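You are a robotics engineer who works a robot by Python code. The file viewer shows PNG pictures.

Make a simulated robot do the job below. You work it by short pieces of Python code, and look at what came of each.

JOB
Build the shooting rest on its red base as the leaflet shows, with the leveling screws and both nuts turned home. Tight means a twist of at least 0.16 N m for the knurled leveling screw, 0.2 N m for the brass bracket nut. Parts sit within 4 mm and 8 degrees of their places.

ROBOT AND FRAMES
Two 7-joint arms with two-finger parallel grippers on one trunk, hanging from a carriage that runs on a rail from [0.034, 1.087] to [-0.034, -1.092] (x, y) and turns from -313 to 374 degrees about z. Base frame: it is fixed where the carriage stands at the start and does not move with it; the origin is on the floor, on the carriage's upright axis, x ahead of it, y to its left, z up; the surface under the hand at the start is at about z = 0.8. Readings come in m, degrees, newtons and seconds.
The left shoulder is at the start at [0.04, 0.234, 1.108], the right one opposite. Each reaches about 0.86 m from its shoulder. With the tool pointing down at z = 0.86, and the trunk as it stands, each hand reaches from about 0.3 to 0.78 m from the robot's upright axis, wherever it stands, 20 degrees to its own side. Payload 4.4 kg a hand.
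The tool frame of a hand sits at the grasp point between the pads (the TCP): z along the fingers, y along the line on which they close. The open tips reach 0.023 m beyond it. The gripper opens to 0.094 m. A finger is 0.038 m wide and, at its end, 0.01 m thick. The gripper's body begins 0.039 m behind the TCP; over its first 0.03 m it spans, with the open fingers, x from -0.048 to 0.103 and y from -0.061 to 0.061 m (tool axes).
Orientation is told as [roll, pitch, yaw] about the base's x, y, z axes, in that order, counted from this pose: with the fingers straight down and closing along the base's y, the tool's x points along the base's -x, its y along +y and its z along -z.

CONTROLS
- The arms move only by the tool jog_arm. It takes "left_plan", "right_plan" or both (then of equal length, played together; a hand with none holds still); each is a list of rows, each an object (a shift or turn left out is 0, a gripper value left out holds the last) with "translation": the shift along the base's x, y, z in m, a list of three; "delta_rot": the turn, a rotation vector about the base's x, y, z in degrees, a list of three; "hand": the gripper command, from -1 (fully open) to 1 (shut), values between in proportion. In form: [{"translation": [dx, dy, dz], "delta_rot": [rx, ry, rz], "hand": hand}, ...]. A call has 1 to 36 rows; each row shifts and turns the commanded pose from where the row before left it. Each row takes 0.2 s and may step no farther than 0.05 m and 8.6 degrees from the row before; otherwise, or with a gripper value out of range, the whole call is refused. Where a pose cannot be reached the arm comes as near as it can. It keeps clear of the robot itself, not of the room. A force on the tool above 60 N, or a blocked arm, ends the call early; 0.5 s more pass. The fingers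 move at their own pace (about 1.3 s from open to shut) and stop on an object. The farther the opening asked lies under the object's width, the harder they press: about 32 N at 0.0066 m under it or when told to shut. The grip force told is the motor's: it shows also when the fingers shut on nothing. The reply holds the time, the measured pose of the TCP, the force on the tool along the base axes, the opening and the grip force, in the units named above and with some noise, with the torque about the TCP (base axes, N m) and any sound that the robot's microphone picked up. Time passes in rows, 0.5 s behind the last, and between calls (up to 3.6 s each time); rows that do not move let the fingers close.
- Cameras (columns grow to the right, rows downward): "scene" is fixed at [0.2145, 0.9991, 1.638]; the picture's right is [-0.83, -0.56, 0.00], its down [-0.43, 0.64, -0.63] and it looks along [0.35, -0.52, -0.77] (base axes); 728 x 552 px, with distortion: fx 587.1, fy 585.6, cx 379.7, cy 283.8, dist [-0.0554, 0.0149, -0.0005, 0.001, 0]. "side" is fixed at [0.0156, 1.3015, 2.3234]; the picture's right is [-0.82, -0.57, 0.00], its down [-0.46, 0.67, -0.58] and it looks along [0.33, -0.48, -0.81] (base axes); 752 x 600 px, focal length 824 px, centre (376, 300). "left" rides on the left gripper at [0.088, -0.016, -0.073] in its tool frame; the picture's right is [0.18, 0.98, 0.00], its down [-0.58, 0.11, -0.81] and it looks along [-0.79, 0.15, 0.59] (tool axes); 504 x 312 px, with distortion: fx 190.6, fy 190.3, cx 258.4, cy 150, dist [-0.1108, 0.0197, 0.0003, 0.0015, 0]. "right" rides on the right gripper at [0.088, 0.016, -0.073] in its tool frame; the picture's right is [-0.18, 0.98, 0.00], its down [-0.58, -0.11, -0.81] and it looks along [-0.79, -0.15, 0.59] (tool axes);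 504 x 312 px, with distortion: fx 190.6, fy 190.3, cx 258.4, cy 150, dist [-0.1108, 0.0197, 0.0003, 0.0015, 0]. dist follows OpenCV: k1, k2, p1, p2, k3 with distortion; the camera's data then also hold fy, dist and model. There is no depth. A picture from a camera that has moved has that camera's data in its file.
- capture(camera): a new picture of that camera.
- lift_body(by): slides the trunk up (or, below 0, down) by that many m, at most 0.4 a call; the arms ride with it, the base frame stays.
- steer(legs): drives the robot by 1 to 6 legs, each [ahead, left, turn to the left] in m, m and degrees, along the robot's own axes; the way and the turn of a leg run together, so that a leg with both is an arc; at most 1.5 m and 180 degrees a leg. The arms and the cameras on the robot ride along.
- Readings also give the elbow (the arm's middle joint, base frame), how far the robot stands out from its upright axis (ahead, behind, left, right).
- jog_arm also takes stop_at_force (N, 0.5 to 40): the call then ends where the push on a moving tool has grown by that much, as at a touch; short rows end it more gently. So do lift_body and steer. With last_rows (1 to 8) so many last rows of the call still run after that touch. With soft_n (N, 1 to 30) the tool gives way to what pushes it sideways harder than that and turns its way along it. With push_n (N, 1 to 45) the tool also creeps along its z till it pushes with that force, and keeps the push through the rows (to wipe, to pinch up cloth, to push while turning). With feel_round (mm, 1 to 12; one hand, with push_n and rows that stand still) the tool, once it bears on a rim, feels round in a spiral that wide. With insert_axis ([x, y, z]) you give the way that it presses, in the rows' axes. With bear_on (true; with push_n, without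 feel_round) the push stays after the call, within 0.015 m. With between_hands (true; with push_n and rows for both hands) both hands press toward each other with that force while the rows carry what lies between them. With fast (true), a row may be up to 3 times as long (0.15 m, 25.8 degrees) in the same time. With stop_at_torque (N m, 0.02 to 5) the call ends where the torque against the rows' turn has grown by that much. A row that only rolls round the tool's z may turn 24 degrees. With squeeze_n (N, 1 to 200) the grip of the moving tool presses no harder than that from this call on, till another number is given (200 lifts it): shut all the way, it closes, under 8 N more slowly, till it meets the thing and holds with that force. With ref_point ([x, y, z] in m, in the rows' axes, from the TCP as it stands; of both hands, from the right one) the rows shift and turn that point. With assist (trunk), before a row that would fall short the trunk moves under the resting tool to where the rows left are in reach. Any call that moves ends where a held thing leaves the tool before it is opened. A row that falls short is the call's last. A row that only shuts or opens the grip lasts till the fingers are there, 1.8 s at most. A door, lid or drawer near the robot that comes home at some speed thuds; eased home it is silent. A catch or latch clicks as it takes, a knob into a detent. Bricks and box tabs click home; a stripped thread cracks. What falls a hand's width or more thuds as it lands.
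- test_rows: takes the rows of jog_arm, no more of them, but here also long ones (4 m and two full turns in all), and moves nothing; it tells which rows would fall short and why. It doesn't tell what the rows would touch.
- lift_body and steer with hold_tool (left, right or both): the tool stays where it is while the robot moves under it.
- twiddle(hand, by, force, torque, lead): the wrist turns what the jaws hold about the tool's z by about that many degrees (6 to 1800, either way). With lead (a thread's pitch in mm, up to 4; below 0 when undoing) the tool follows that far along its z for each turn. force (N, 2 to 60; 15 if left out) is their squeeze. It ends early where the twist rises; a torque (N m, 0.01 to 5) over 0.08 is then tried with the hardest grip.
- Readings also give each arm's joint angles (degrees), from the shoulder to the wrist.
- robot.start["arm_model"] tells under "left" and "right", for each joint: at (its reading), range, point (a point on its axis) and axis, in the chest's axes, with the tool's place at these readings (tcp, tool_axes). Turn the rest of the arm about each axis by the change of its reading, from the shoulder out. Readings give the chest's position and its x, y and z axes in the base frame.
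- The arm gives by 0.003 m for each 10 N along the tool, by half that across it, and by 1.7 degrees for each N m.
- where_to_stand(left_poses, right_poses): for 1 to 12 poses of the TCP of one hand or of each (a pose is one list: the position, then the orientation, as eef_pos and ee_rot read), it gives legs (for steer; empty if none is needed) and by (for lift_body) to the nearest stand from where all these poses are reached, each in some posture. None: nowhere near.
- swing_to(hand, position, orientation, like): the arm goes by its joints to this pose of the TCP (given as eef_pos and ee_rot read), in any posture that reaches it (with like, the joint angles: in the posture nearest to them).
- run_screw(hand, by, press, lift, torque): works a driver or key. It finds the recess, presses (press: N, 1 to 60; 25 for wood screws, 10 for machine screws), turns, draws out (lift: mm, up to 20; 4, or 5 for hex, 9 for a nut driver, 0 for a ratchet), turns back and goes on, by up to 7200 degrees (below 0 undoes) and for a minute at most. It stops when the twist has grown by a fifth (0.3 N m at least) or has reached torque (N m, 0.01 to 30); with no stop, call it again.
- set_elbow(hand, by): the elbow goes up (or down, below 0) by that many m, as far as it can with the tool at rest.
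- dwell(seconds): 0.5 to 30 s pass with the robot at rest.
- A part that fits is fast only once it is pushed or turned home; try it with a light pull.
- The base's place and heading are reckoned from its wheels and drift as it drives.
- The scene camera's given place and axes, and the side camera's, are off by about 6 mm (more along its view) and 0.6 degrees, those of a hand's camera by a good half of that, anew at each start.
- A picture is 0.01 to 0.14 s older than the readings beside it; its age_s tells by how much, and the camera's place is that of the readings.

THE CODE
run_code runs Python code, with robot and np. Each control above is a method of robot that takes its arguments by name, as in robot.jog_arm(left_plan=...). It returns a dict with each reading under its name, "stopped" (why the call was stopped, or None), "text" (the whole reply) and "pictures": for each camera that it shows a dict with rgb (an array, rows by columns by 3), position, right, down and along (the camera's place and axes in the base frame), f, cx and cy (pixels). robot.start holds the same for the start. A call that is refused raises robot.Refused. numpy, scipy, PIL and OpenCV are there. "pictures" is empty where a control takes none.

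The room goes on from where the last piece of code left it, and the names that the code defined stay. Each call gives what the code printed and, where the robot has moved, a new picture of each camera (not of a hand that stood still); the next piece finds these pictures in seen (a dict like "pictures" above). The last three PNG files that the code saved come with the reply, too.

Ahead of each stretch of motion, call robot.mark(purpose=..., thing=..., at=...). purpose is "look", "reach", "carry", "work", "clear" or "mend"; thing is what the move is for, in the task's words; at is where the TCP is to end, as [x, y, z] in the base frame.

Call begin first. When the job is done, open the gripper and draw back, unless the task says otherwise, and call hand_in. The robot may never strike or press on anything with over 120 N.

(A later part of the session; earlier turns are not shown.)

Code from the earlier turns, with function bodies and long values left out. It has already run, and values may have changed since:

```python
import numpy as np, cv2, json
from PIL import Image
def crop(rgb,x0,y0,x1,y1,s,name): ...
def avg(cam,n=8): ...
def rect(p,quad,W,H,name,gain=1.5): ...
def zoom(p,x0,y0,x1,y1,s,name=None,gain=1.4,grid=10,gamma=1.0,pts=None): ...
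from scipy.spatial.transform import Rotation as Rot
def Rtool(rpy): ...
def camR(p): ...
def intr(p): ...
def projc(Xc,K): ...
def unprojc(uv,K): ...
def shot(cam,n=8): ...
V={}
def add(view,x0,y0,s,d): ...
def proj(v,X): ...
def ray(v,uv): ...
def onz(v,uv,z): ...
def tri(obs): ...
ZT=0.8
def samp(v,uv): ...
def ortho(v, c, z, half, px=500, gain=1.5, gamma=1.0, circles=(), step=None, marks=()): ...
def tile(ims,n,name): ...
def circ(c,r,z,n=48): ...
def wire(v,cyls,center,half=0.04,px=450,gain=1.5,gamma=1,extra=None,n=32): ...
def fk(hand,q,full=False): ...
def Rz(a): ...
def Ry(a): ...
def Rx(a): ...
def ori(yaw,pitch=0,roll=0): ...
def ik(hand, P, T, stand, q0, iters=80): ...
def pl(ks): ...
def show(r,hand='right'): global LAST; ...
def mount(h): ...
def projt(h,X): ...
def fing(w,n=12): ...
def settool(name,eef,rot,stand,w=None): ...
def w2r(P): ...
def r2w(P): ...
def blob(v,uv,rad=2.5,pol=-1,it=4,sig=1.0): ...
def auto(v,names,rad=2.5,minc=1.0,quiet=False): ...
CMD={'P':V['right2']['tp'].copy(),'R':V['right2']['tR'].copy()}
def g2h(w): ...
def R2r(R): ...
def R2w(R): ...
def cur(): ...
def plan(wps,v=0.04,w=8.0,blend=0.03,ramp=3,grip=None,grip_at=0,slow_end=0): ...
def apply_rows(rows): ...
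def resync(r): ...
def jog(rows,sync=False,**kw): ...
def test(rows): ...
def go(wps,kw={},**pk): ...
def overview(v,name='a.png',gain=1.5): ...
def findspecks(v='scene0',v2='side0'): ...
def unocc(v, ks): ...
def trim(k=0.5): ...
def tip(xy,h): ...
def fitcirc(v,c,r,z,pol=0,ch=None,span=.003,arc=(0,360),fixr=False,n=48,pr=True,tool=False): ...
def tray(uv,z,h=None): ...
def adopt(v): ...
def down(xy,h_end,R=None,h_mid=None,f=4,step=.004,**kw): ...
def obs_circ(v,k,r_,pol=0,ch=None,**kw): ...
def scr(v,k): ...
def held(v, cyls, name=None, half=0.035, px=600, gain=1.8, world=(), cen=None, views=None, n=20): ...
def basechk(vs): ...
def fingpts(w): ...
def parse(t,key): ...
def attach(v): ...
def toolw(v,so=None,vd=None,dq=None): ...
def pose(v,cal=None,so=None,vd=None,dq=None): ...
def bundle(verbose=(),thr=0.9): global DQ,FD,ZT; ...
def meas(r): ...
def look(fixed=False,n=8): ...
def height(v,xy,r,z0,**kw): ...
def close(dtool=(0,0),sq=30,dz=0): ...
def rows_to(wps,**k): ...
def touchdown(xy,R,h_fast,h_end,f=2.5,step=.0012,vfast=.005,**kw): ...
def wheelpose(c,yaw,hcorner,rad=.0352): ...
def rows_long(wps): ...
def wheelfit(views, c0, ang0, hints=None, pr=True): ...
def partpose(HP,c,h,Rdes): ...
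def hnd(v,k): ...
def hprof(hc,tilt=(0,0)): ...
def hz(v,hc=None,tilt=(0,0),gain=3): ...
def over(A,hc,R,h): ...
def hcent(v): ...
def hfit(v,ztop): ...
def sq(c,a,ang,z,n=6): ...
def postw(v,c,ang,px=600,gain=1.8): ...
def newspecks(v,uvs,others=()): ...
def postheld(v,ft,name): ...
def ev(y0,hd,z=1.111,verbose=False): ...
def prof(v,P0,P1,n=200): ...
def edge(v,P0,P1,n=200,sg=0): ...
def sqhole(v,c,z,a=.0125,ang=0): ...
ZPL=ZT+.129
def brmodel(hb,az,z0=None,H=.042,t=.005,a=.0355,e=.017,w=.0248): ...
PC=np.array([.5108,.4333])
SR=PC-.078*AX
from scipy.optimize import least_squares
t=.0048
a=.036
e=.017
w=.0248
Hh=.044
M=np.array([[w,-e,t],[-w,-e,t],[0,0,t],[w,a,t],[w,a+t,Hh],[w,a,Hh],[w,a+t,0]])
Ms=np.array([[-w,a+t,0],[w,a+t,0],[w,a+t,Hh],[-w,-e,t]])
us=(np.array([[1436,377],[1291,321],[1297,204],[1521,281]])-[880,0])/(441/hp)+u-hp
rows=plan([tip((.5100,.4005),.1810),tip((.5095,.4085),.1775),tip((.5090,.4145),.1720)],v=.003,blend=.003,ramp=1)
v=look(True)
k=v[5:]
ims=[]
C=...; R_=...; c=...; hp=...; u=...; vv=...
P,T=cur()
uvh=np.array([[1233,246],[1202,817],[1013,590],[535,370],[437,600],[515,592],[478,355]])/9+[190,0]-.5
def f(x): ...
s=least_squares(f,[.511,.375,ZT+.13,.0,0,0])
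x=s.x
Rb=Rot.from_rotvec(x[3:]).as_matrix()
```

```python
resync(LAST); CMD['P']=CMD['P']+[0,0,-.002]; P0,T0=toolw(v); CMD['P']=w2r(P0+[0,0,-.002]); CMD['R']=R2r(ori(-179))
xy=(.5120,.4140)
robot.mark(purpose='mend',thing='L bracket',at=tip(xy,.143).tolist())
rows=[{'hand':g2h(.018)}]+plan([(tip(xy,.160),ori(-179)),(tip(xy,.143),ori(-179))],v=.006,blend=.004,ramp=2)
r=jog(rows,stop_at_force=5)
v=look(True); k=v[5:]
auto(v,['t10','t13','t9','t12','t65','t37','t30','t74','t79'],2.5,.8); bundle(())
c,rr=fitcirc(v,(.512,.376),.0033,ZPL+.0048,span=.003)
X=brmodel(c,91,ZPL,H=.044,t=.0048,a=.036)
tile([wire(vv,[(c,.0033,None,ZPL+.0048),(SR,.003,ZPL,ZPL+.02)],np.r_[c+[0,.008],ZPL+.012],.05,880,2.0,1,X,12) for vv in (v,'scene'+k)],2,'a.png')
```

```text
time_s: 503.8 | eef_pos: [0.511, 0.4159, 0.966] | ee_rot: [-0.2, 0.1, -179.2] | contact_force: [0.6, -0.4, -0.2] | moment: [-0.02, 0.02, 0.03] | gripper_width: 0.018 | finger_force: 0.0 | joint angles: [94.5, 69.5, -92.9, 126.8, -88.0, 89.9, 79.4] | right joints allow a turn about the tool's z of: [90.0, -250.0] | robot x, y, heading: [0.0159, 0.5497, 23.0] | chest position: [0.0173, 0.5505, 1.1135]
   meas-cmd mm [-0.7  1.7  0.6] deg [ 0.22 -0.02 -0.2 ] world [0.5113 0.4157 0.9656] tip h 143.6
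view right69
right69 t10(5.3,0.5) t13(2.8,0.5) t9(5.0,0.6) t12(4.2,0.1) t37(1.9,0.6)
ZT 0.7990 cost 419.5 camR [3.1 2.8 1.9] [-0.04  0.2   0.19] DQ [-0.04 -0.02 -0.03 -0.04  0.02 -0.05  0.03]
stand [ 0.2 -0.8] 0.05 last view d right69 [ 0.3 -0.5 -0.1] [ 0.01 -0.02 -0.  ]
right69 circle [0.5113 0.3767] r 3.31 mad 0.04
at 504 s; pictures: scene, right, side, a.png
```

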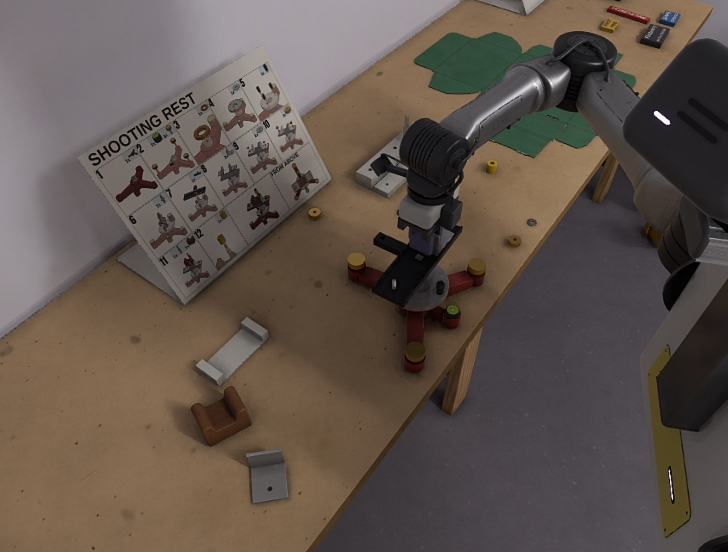

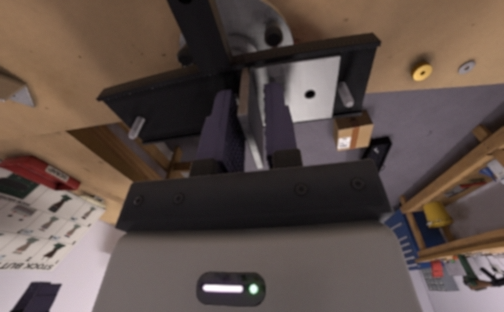

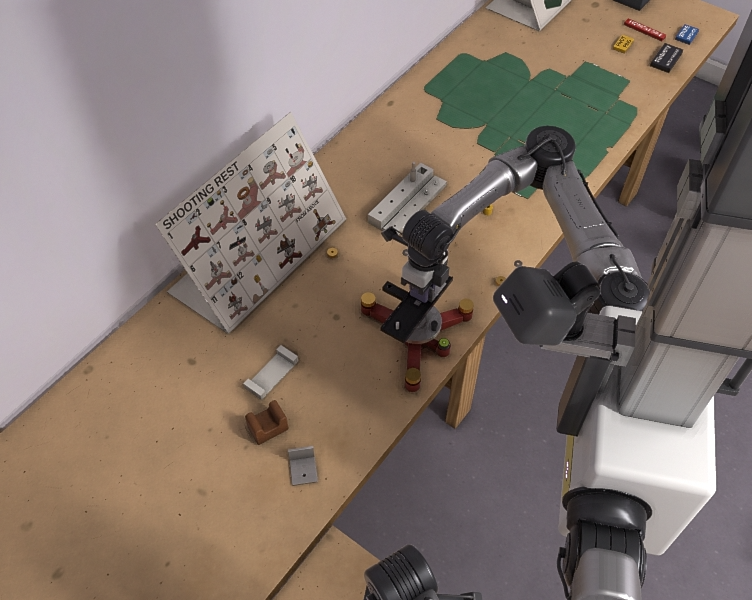

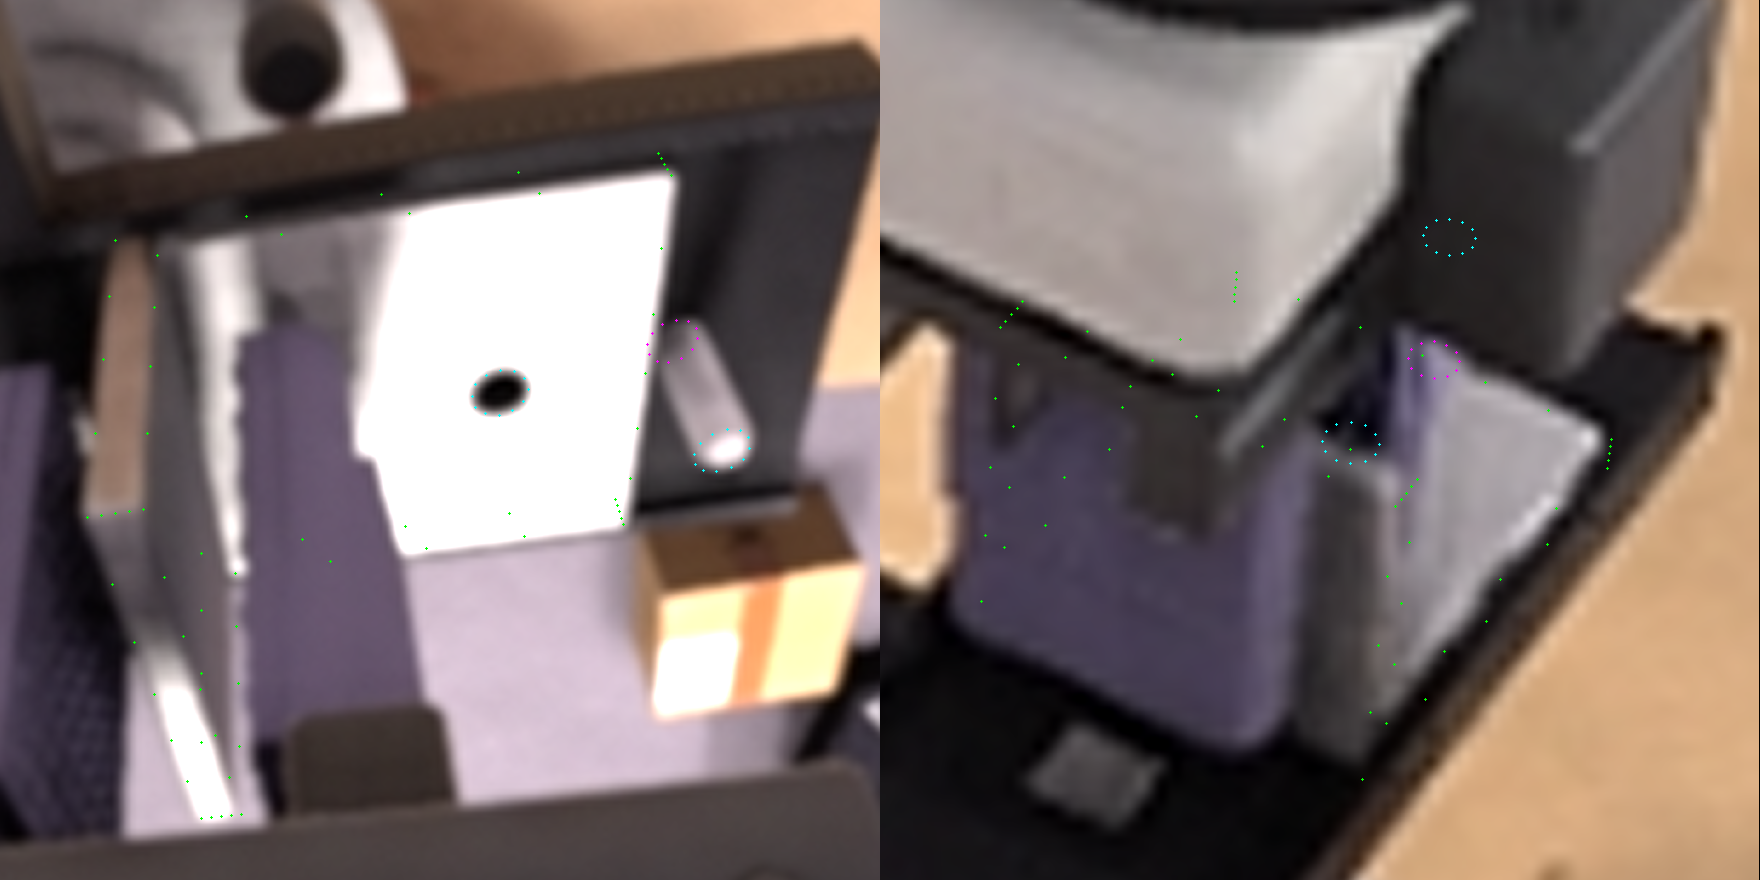

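```python
r=close(sq=200); v1=look()
adopt(v1); P,T=cur()
c,rr=fitcirc(v1,(.511,.376),.0033,ZPL+.0048,span=.003); HB=T.T@(np.r_[c,ZPL+.0048]-P); print(HB,proj(v1,np.r_[c,ZPL+.0048]))
robot.mark(purpose='mend',thing='L bracket',at=(P+[0,0,.028]).tolist())
r=go([P+[0,0,.028]],v=.008,ramp=2)
v=look(True)
c2,rr=fitcirc(v,HB[:2],.0033,HB[2],span=.003,tool=True); print(c2,rr)
Image.fromarray(np.hstack([zoom(V[vv],210,30,370,180,5.5,None,1.5,10,1) for vv in (v1,v)])).save('c.png')
```

```text
time_s: 504.5 | eef_pos: [0.5112, 0.416, 0.966] | ee_rot: [0.0, -0.3, -179.2] | contact_force: [0.1, -0.7, -0.3] | mean force: [-0.1, -0.05, -0.17] | moment: [0.01, -0.03, 0.01] | gripper_width: 0.0043 | finger_force: 32.0 | joint angles: [94.5, 69.3, -92.9, 126.6, -87.7, 90.2, 79.3] | right joints allow a turn about the tool's z of: [90.0, -250.0] | robot x, y, heading: [0.0159, 0.5496, 23.0] | chest position: [0.0173, 0.5504, 1.1135]
   meas-cmd mm [-0.5  1.8  0.6] deg [ 0.01  0.37 -0.2 ] world [0.5115 0.4157 0.9656] tip h 143.6
view right70
right70 circle [0.5111 0.3763] r 3.31 mad 0.03
[-0.00121125  0.0385718   0.03216611] [309.85007154  93.92605757]
time_s: 505.8 | eef_pos: [0.5113, 0.4166, 0.9934] | ee_rot: [0.0, -0.3, -179.2] | contact_force: [0.7, -0.2, -0.9] | moment: [-0.04, -0.02, 0.0] | gripper_width: 0.0044 | finger_force: 31.7 | joint angles: [96.9, 69.1, -90.6, 126.2, -84.3, 93.3, 79.3] | right joints allow a turn about the tool's z of: [90.0, -250.0] | robot x, y, heading: [0.0159, 0.5497, 23.0] | chest position: [0.0173, 0.5505, 1.1135]
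   meas-cmd mm [-0.3  1.5  0. ] deg [-0.02  0.04 -0.02] world [0.5116 0.4164 0.993 ] tip h 171.0
view right71
right71 circle [-0.0013  0.0386] r 3.33 mad 0.04
[-0.00126699  0.03855412] 0.0033254732752512443
at 506 s; pictures: scene, right, side, c.png
```

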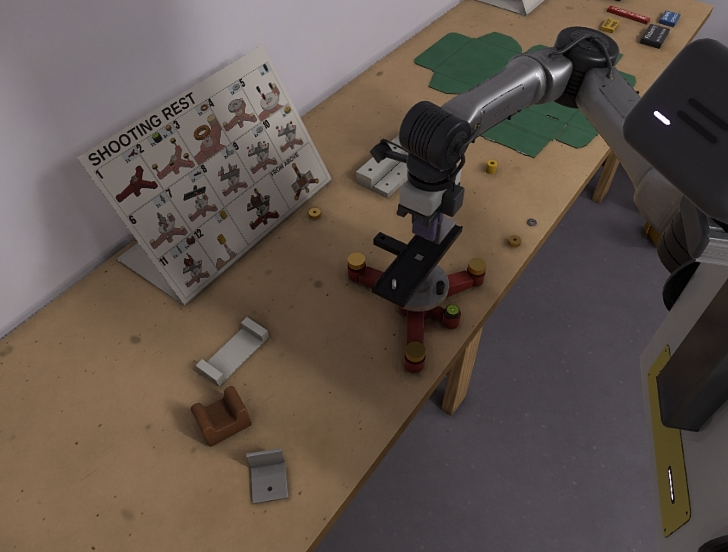

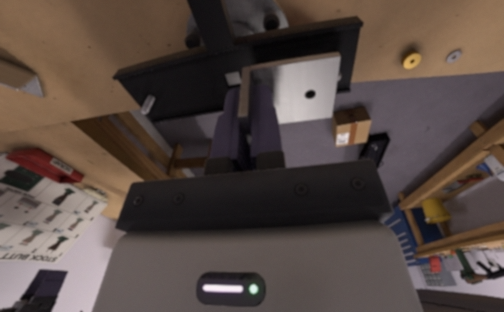

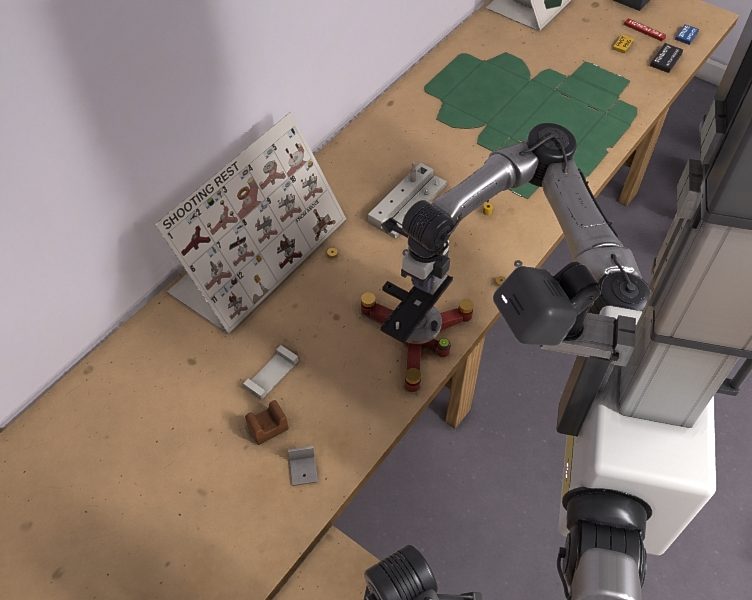

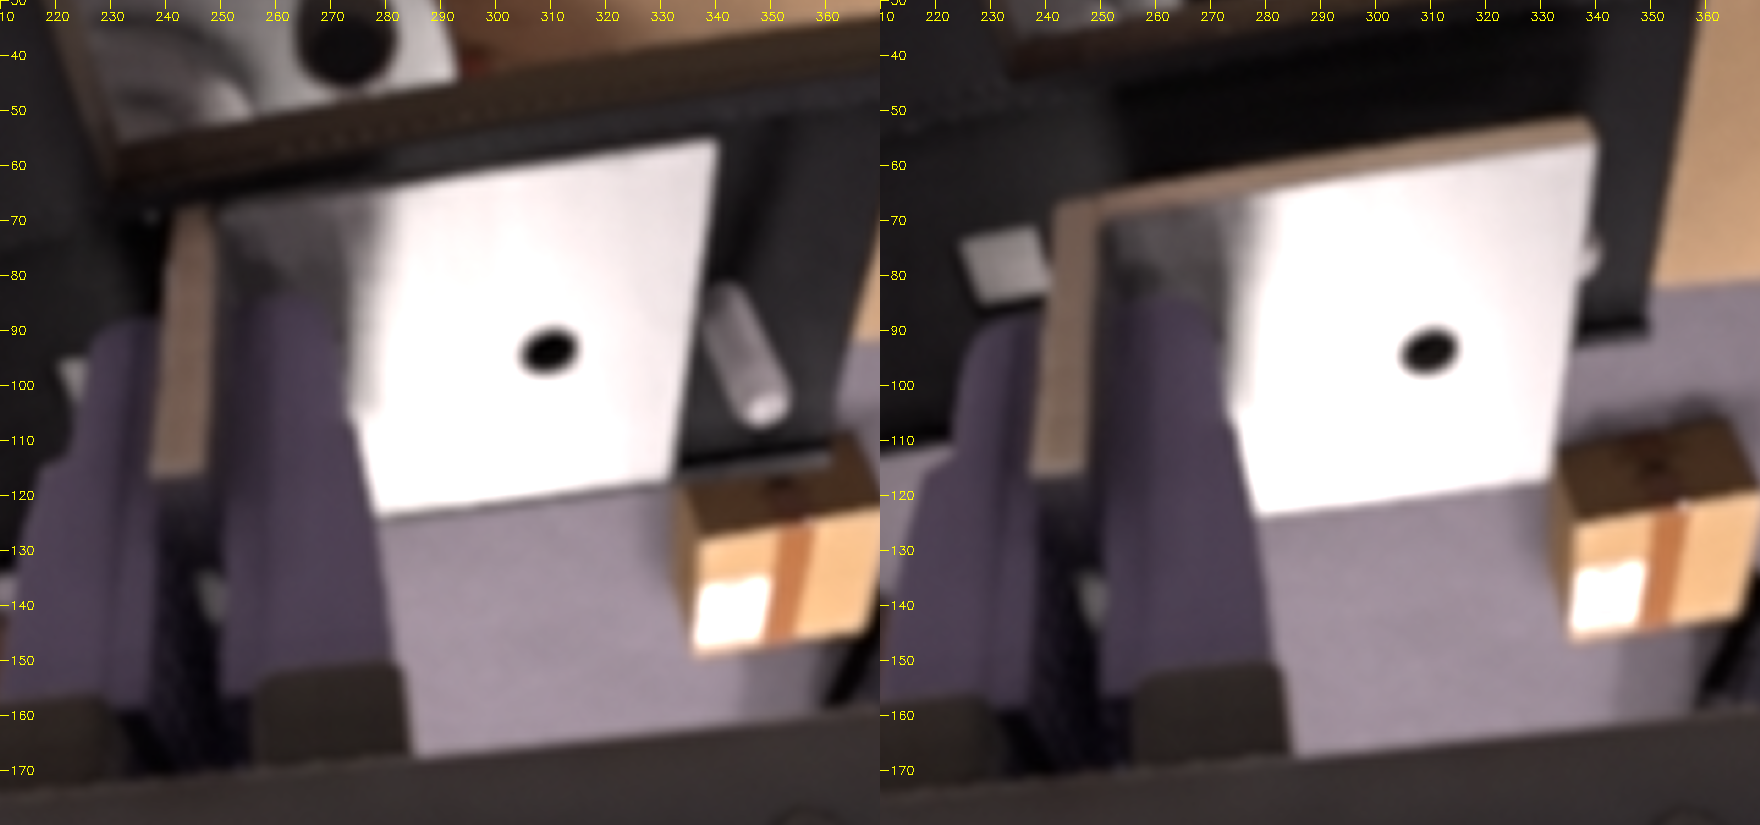

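```python
for vv in ('right70','right71'): auto(vv,['t10','t13','t9','t12','t65','t37','t30','t74','t79'],2.5,.8)
bundle(())
SR=np.array([.5120,.3548]); SL=np.array([.5094,.5110])
ims=[wire(vv,[(SR,.003,ZPL,ZPL+.0185),(SR,.002,None,ZPL+.0195)],np.r_[SR,ZPL+.01],.016,440,1.6,1,None,16) for vv in ('right69','right70','right64','scene65')]
ims+=[wire(vv,[(SL,.003,ZPL,ZPL+.0185),(SL,.002,None,ZPL+.0195)],np.r_[SL,ZPL+.01],.016,440,1.6,1,None,16) for vv in ('right69','right71','scene71','side71')]
tile(ims,4,'a.png')
```

```text
right70 t10(5.4,0.7) t13(3.0,0.5) t9(4.7,0.6) t12(4.0,0.5) t37(1.9,0.2)
right71 t10(5.0,0.5) t13(2.5,0.4) t9(4.5,0.4) t12(3.7,0.3) t37(2.1,0.4) t30(3.1,0.4)
ZT 0.7991 cost 422.2 camR [3.1 2.8 1.9] [-0.04  0.2   0.19] DQ [-0.04 -0.02 -0.03 -0.04  0.02 -0.05  0.03]
stand [ 0.2 -0.9] 0.05 last view d right71 [ 0.3 -0.1 -0.2] [ 0.01 -0.03 -0.02]
at 506 s; pictures: a.png
```

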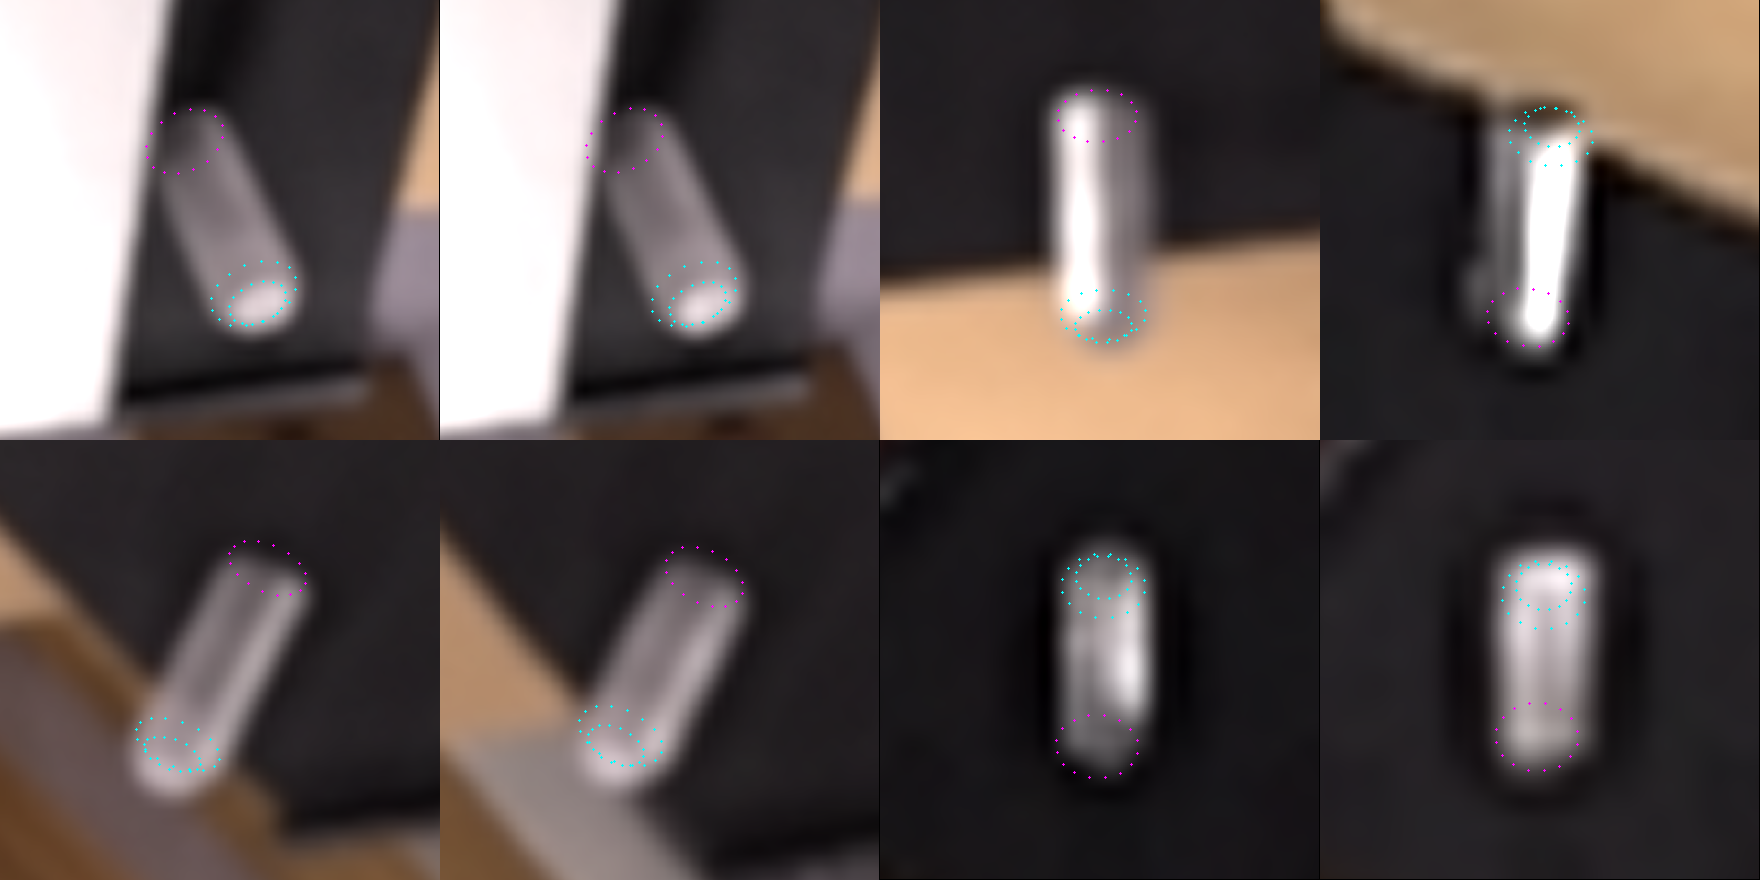

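```python
SR=np.array([.5119,.3546])
adopt(v); P,T=cur(); R=ori(-179); xy=(np.r_[SR,0]-R@HB)[:2]
robot.mark(purpose='carry',thing='L bracket',at=tip(xy,.143).tolist())
r=go([(tip(xy,.1685),R)],v=.007,ramp=2)
v=look(); auto(v,['t10','t13','t9','t12','t65','t37','t30','t74','t79'],2.5,.8); bundle(())
c2,rr=fitcirc(v,HB[:2],.0033,HB[2],span=.003,tool=True); HB[:2]=c2
P,T=toolw(v); hole=P+T@(HB+[0,0,.005]); print(hole,(SR-hole[:2])*1e3,np.degrees(Rot.from_matrix(T@R.T).as_rotvec()))
Image.fromarray(wire(v,[(SR,.003,ZPL,ZPL+.02),(PC,.006,None,ZPL)],np.r_[SR+[0,.03],ZPL+.02],.07,900,1.5,1,None,16)).save('a.png')
```

```text
time_s: 507.1 | eef_pos: [0.5127, 0.3939, 0.9906] | ee_rot: [0.1, 0.5, -179.1] | contact_force: [-0.1, -0.7, -0.4] | moment: [0.02, 0.04, 0.01] | gripper_width: 0.0044 | finger_force: 31.9 | joint angles: [96.6, 72.6, -90.3, 127.0, -85.2, 93.6, 76.6] | right joints allow a turn about the tool's z of: [90.0, -240.0] | robot x, y, heading: [0.0159, 0.5497, 23.0] | chest position: [0.0171, 0.5504, 1.1135]
   meas-cmd mm [ 0.6  0.4 -0.3] deg [-0.08 -0.43 -0.1 ] world [0.513  0.3936 0.9902] tip h 168.2
view right72
right72 t10(4.9,0.9) t13(2.6,1.0) t9(4.4,0.9) t12(3.9,1.0) t37(2.1,0.7) t30(2.7,0.8)
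ZT 0.7990 cost 427.1 camR [3.1 2.8 1.9] [-0.04  0.2   0.19] DQ [-0.04 -0.02 -0.03 -0.04  0.02 -0.05  0.03]
stand [ 0.2 -0.8] 0.04 last view d right72 [-0.1  0.3  1. ] [ 0.05  0.03 -0.05]
right72 circle [-0.0012  0.0385] r 3.35 mad 0.01
[0.51200645 0.35477606 0.95351929] [-0.10644513 -0.17605504] [-0.019155  -0.3595005 -0.1081117]
at 507 s; pictures: scene, right, side, a.png
```

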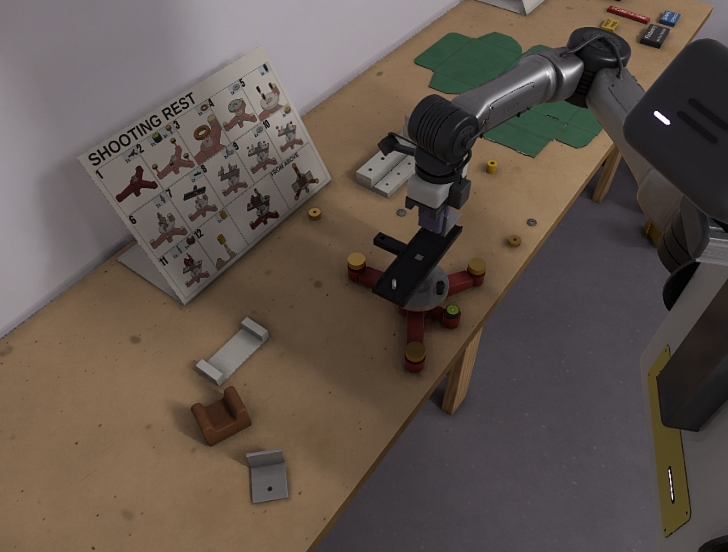

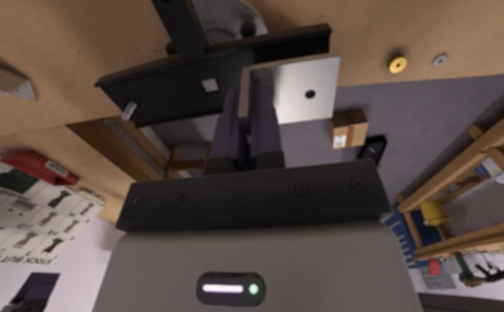

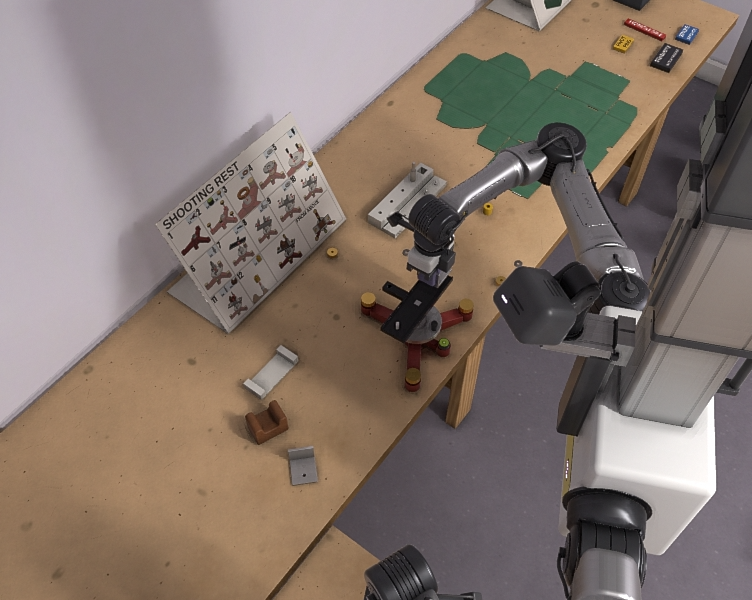

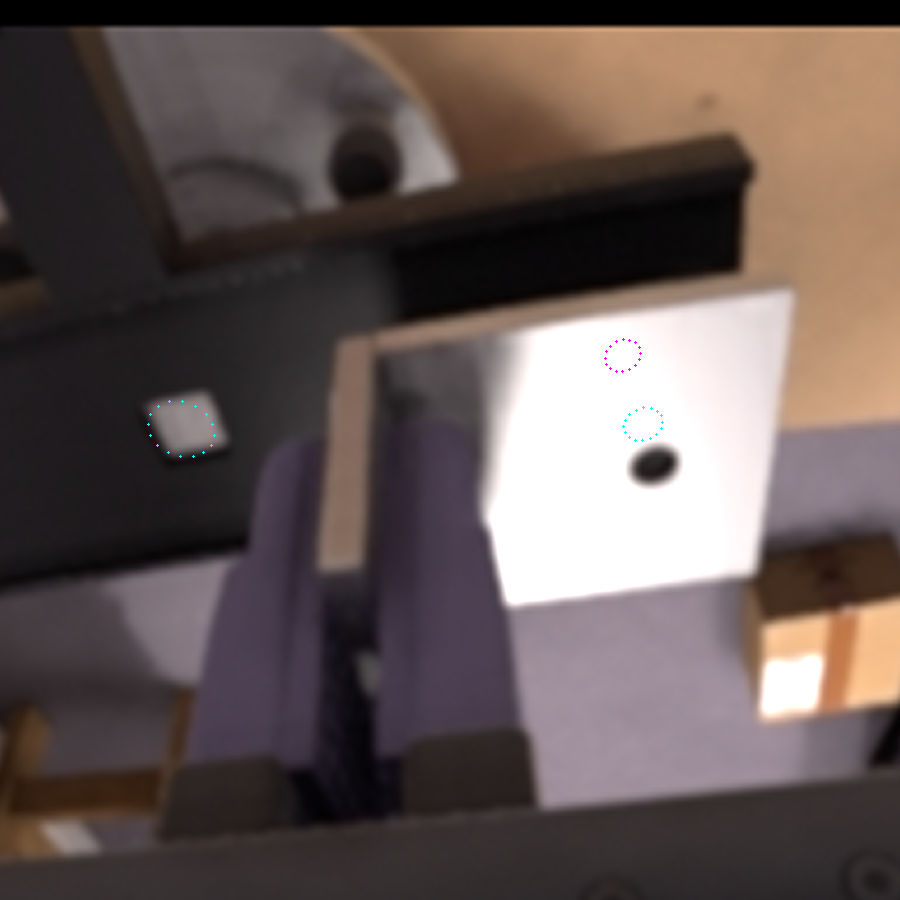

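```python
rows=[{'translation':[0,0,-.002]}]*2+[{'translation':[0,0,-.0012]}]*4+[{'translation':[0,0,-.003]}]*4+[{'translation':[0,0,-.0015]}]*6
r=jog(rows,stop_at_force=4)
v=look(True); Image.fromarray(wire(v,[],np.r_[SR+[0,.02],ZPL+.02],.06,900,1.2,1,None,16)).save('a.png')
```

```text
time_s: 510.8 | eef_pos: [0.513, 0.3935, 0.9656] | ee_rot: [0.1, 0.5, -179.2] | contact_force: [-1.4, 0.2, 1.6] | moment: [0.02, -0.04, 0.0] | gripper_width: 0.0044 | finger_force: 31.5 | joint angles: [93.6, 72.8, -91.5, 127.3, -88.4, 90.9, 76.5] | right joints allow a turn about the tool's z of: [90.0, -240.0] | robot x, y, heading: [0.0159, 0.5497, 23.0] | chest position: [0.0173, 0.5504, 1.1135] | stopped in row 16 (right hand): the force on the tool changed by as much as was asked; the commanded pose now lies on the row's line, as far along as the tool got
STOPPED: stopped in row 16 (right hand): the force on the tool changed by as much as was asked; the commanded pose now lies on the row's line, as far along as the tool got
   meas-cmd mm [0.9 0.  4.4] deg [-0.07 -0.43 -0.2 ] world [0.5133 0.3932 0.9652] tip h 143.2
view right73
at 511 s; pictures: scene, right, side, a.png
```

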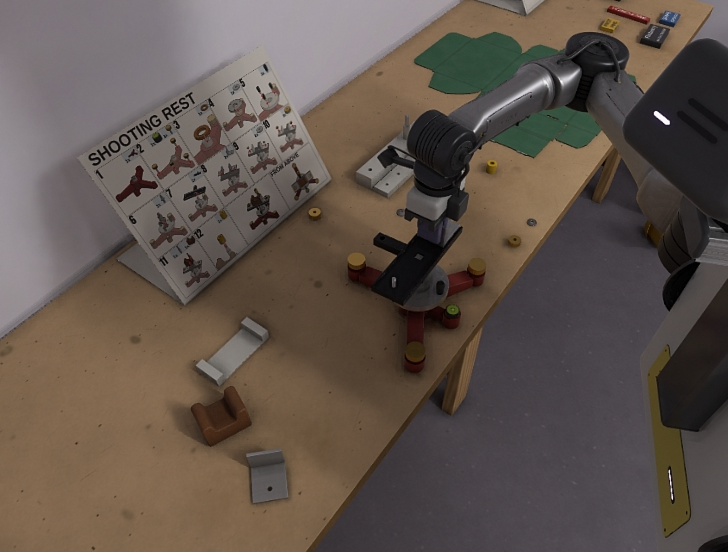

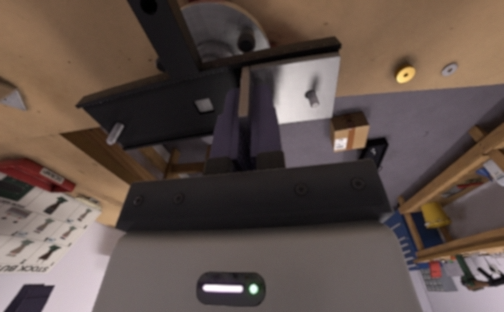

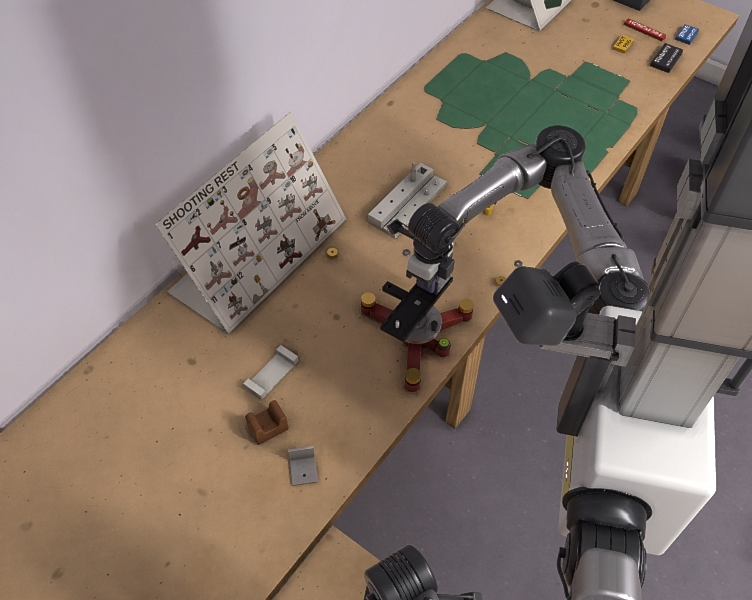

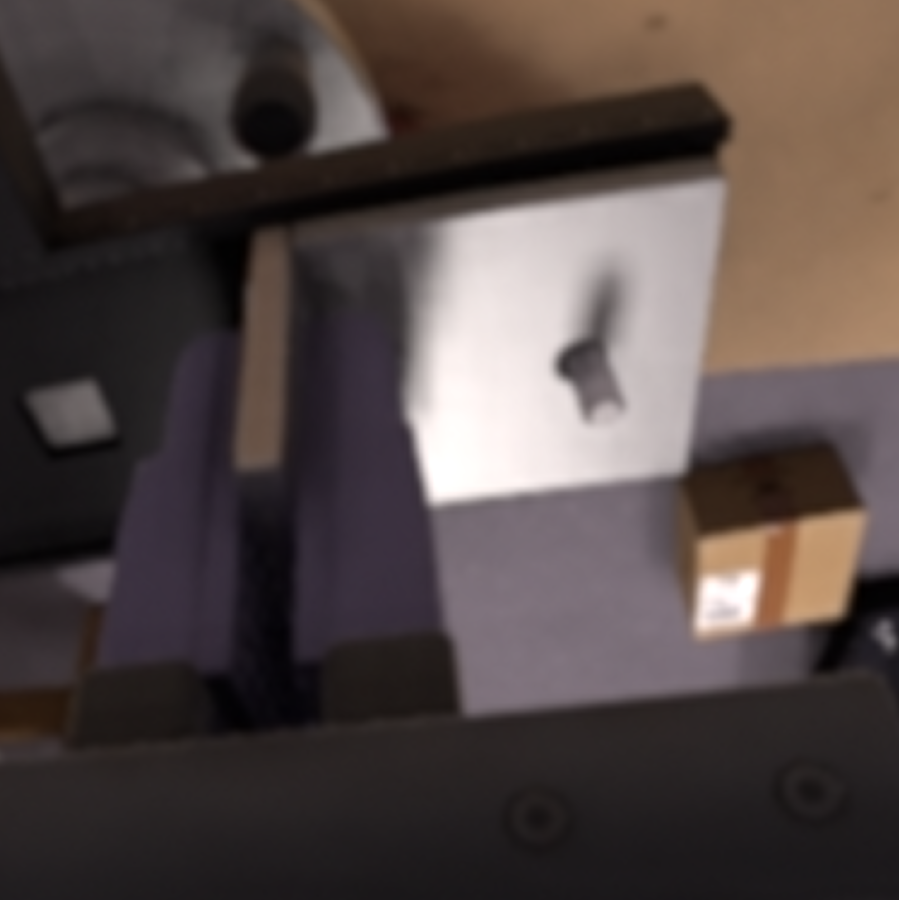

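```python
P,T=cur()
robot.mark(purpose='clear',thing='L bracket',at=tip(P[:2],.19).tolist())
rows=[{'hand':g2h(.018)}]+plan([(tip(P[:2],.165),T)],v=.012,ramp=2)
r=jog(rows); v=look(True)
Image.fromarray(wire(v,[],np.r_[SR+[0,.02],ZPL+.02],.06,900,1.2,1,None,16)).save('a.png')
```

```text
time_s: 512.5 | eef_pos: [0.5125, 0.3942, 0.9887] | ee_rot: [0.1, 0.5, -179.2] | contact_force: [-0.3, 0.2, 0.1] | moment: [-0.01, -0.02, 0.02] | gripper_width: 0.0184 | finger_force: 0.0 | joint angles: [95.4, 72.7, -89.6, 127.1, -85.8, 93.5, 76.6] | right joints allow a turn about the tool's z of: [90.0, -240.0] | robot x, y, heading: [0.0159, 0.5497, 23.0] | chest position: [0.0173, 0.5505, 1.1135]
   meas-cmd mm [-0.5  0.7  1.3] deg [0. 0. 0.] world [0.5129 0.394  0.9883] tip h 166.3
view right74
at 512 s; pictures: scene, right, side, a.png
```

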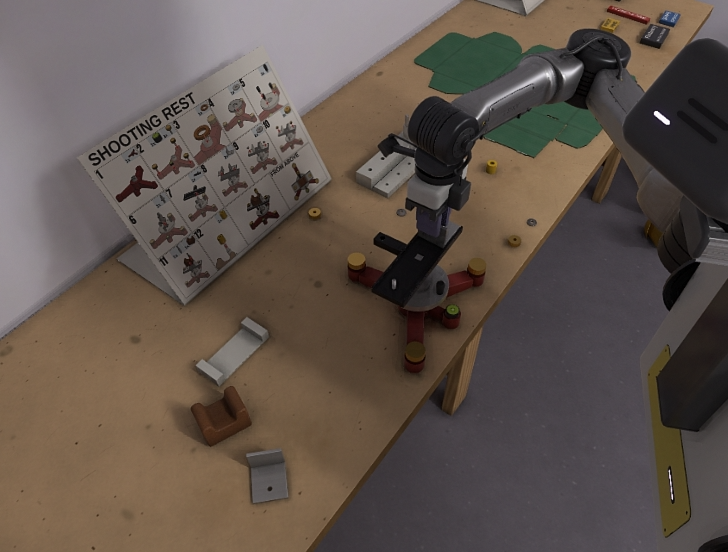

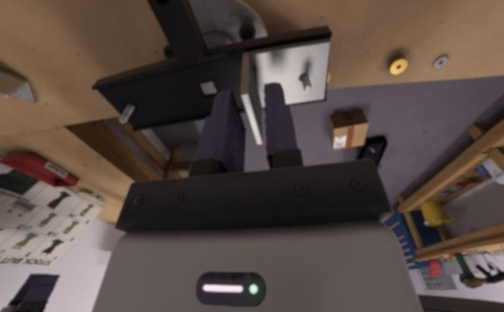

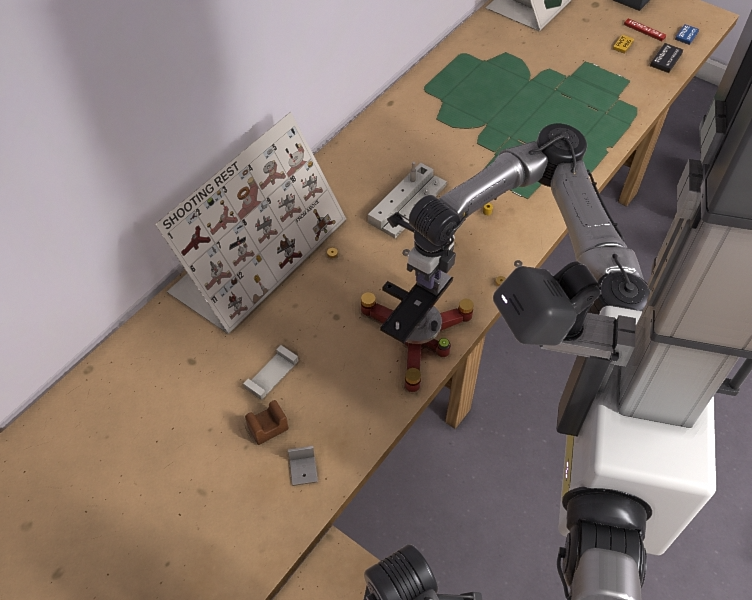

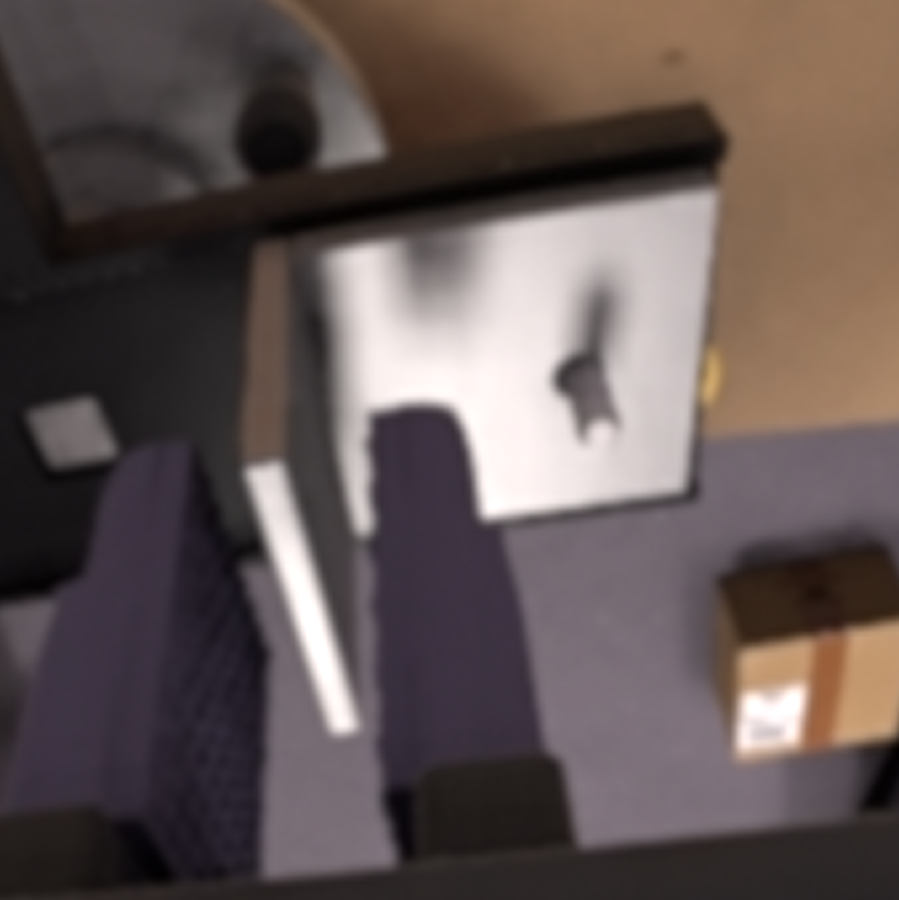

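```python
auto(v,['t10','t13','t9','t12','t65','t37','t30','t74','t79'],2.5,.8); auto('right73',['t10','t13','t9','t12','t65','t37','t30','t74','t79'],2.5,.8); bundle(())
Image.fromarray(zoom(V[v],190,20,350,155,10,None,1.6,10,.7)).save('c.png')
k=v[5:]; ims=[]
for vv in ('scene'+k,'side'+k):
    c=np.r_[SR+[0,.03],ZT+.135]; u=proj(vv,c); C,R_=pose(vv); hp=.07*V[vv]['K'][0]/((c-C)@R_)[2]
    ims.append(zoom(V[vv],u[0]-hp,u[1]-hp,u[0]+hp,u[1]+hp,441/hp,None,2.0,0,.8)[:880,:880])
tile(ims,2,'a.png')
```

```text
right74 t10(4.7,0.4) t13(2.6,0.3) t9(3.9,0.3) t12(4.1,0.2) t37(1.8,0.5) t30(3.0,0.7)
right73 t10(4.8,0.3) t13(2.7,0.3) t9(4.8,0.3) t12(4.0,0.4) t37(2.2,0.4) t30(2.7,0.6)
ZT 0.7990 cost 428.9 camR [3.1 2.8 1.9] [-0.04  0.2   0.19] DQ [-0.04 -0.02 -0.03 -0.04  0.02 -0.05  0.03]
stand [ 0.2 -0.9] 0.05 last view d right74 [ 0.3  0.  -0.4] [ 0.01 -0.04  0.03]
at 512 s; pictures: c.png, a.png
```

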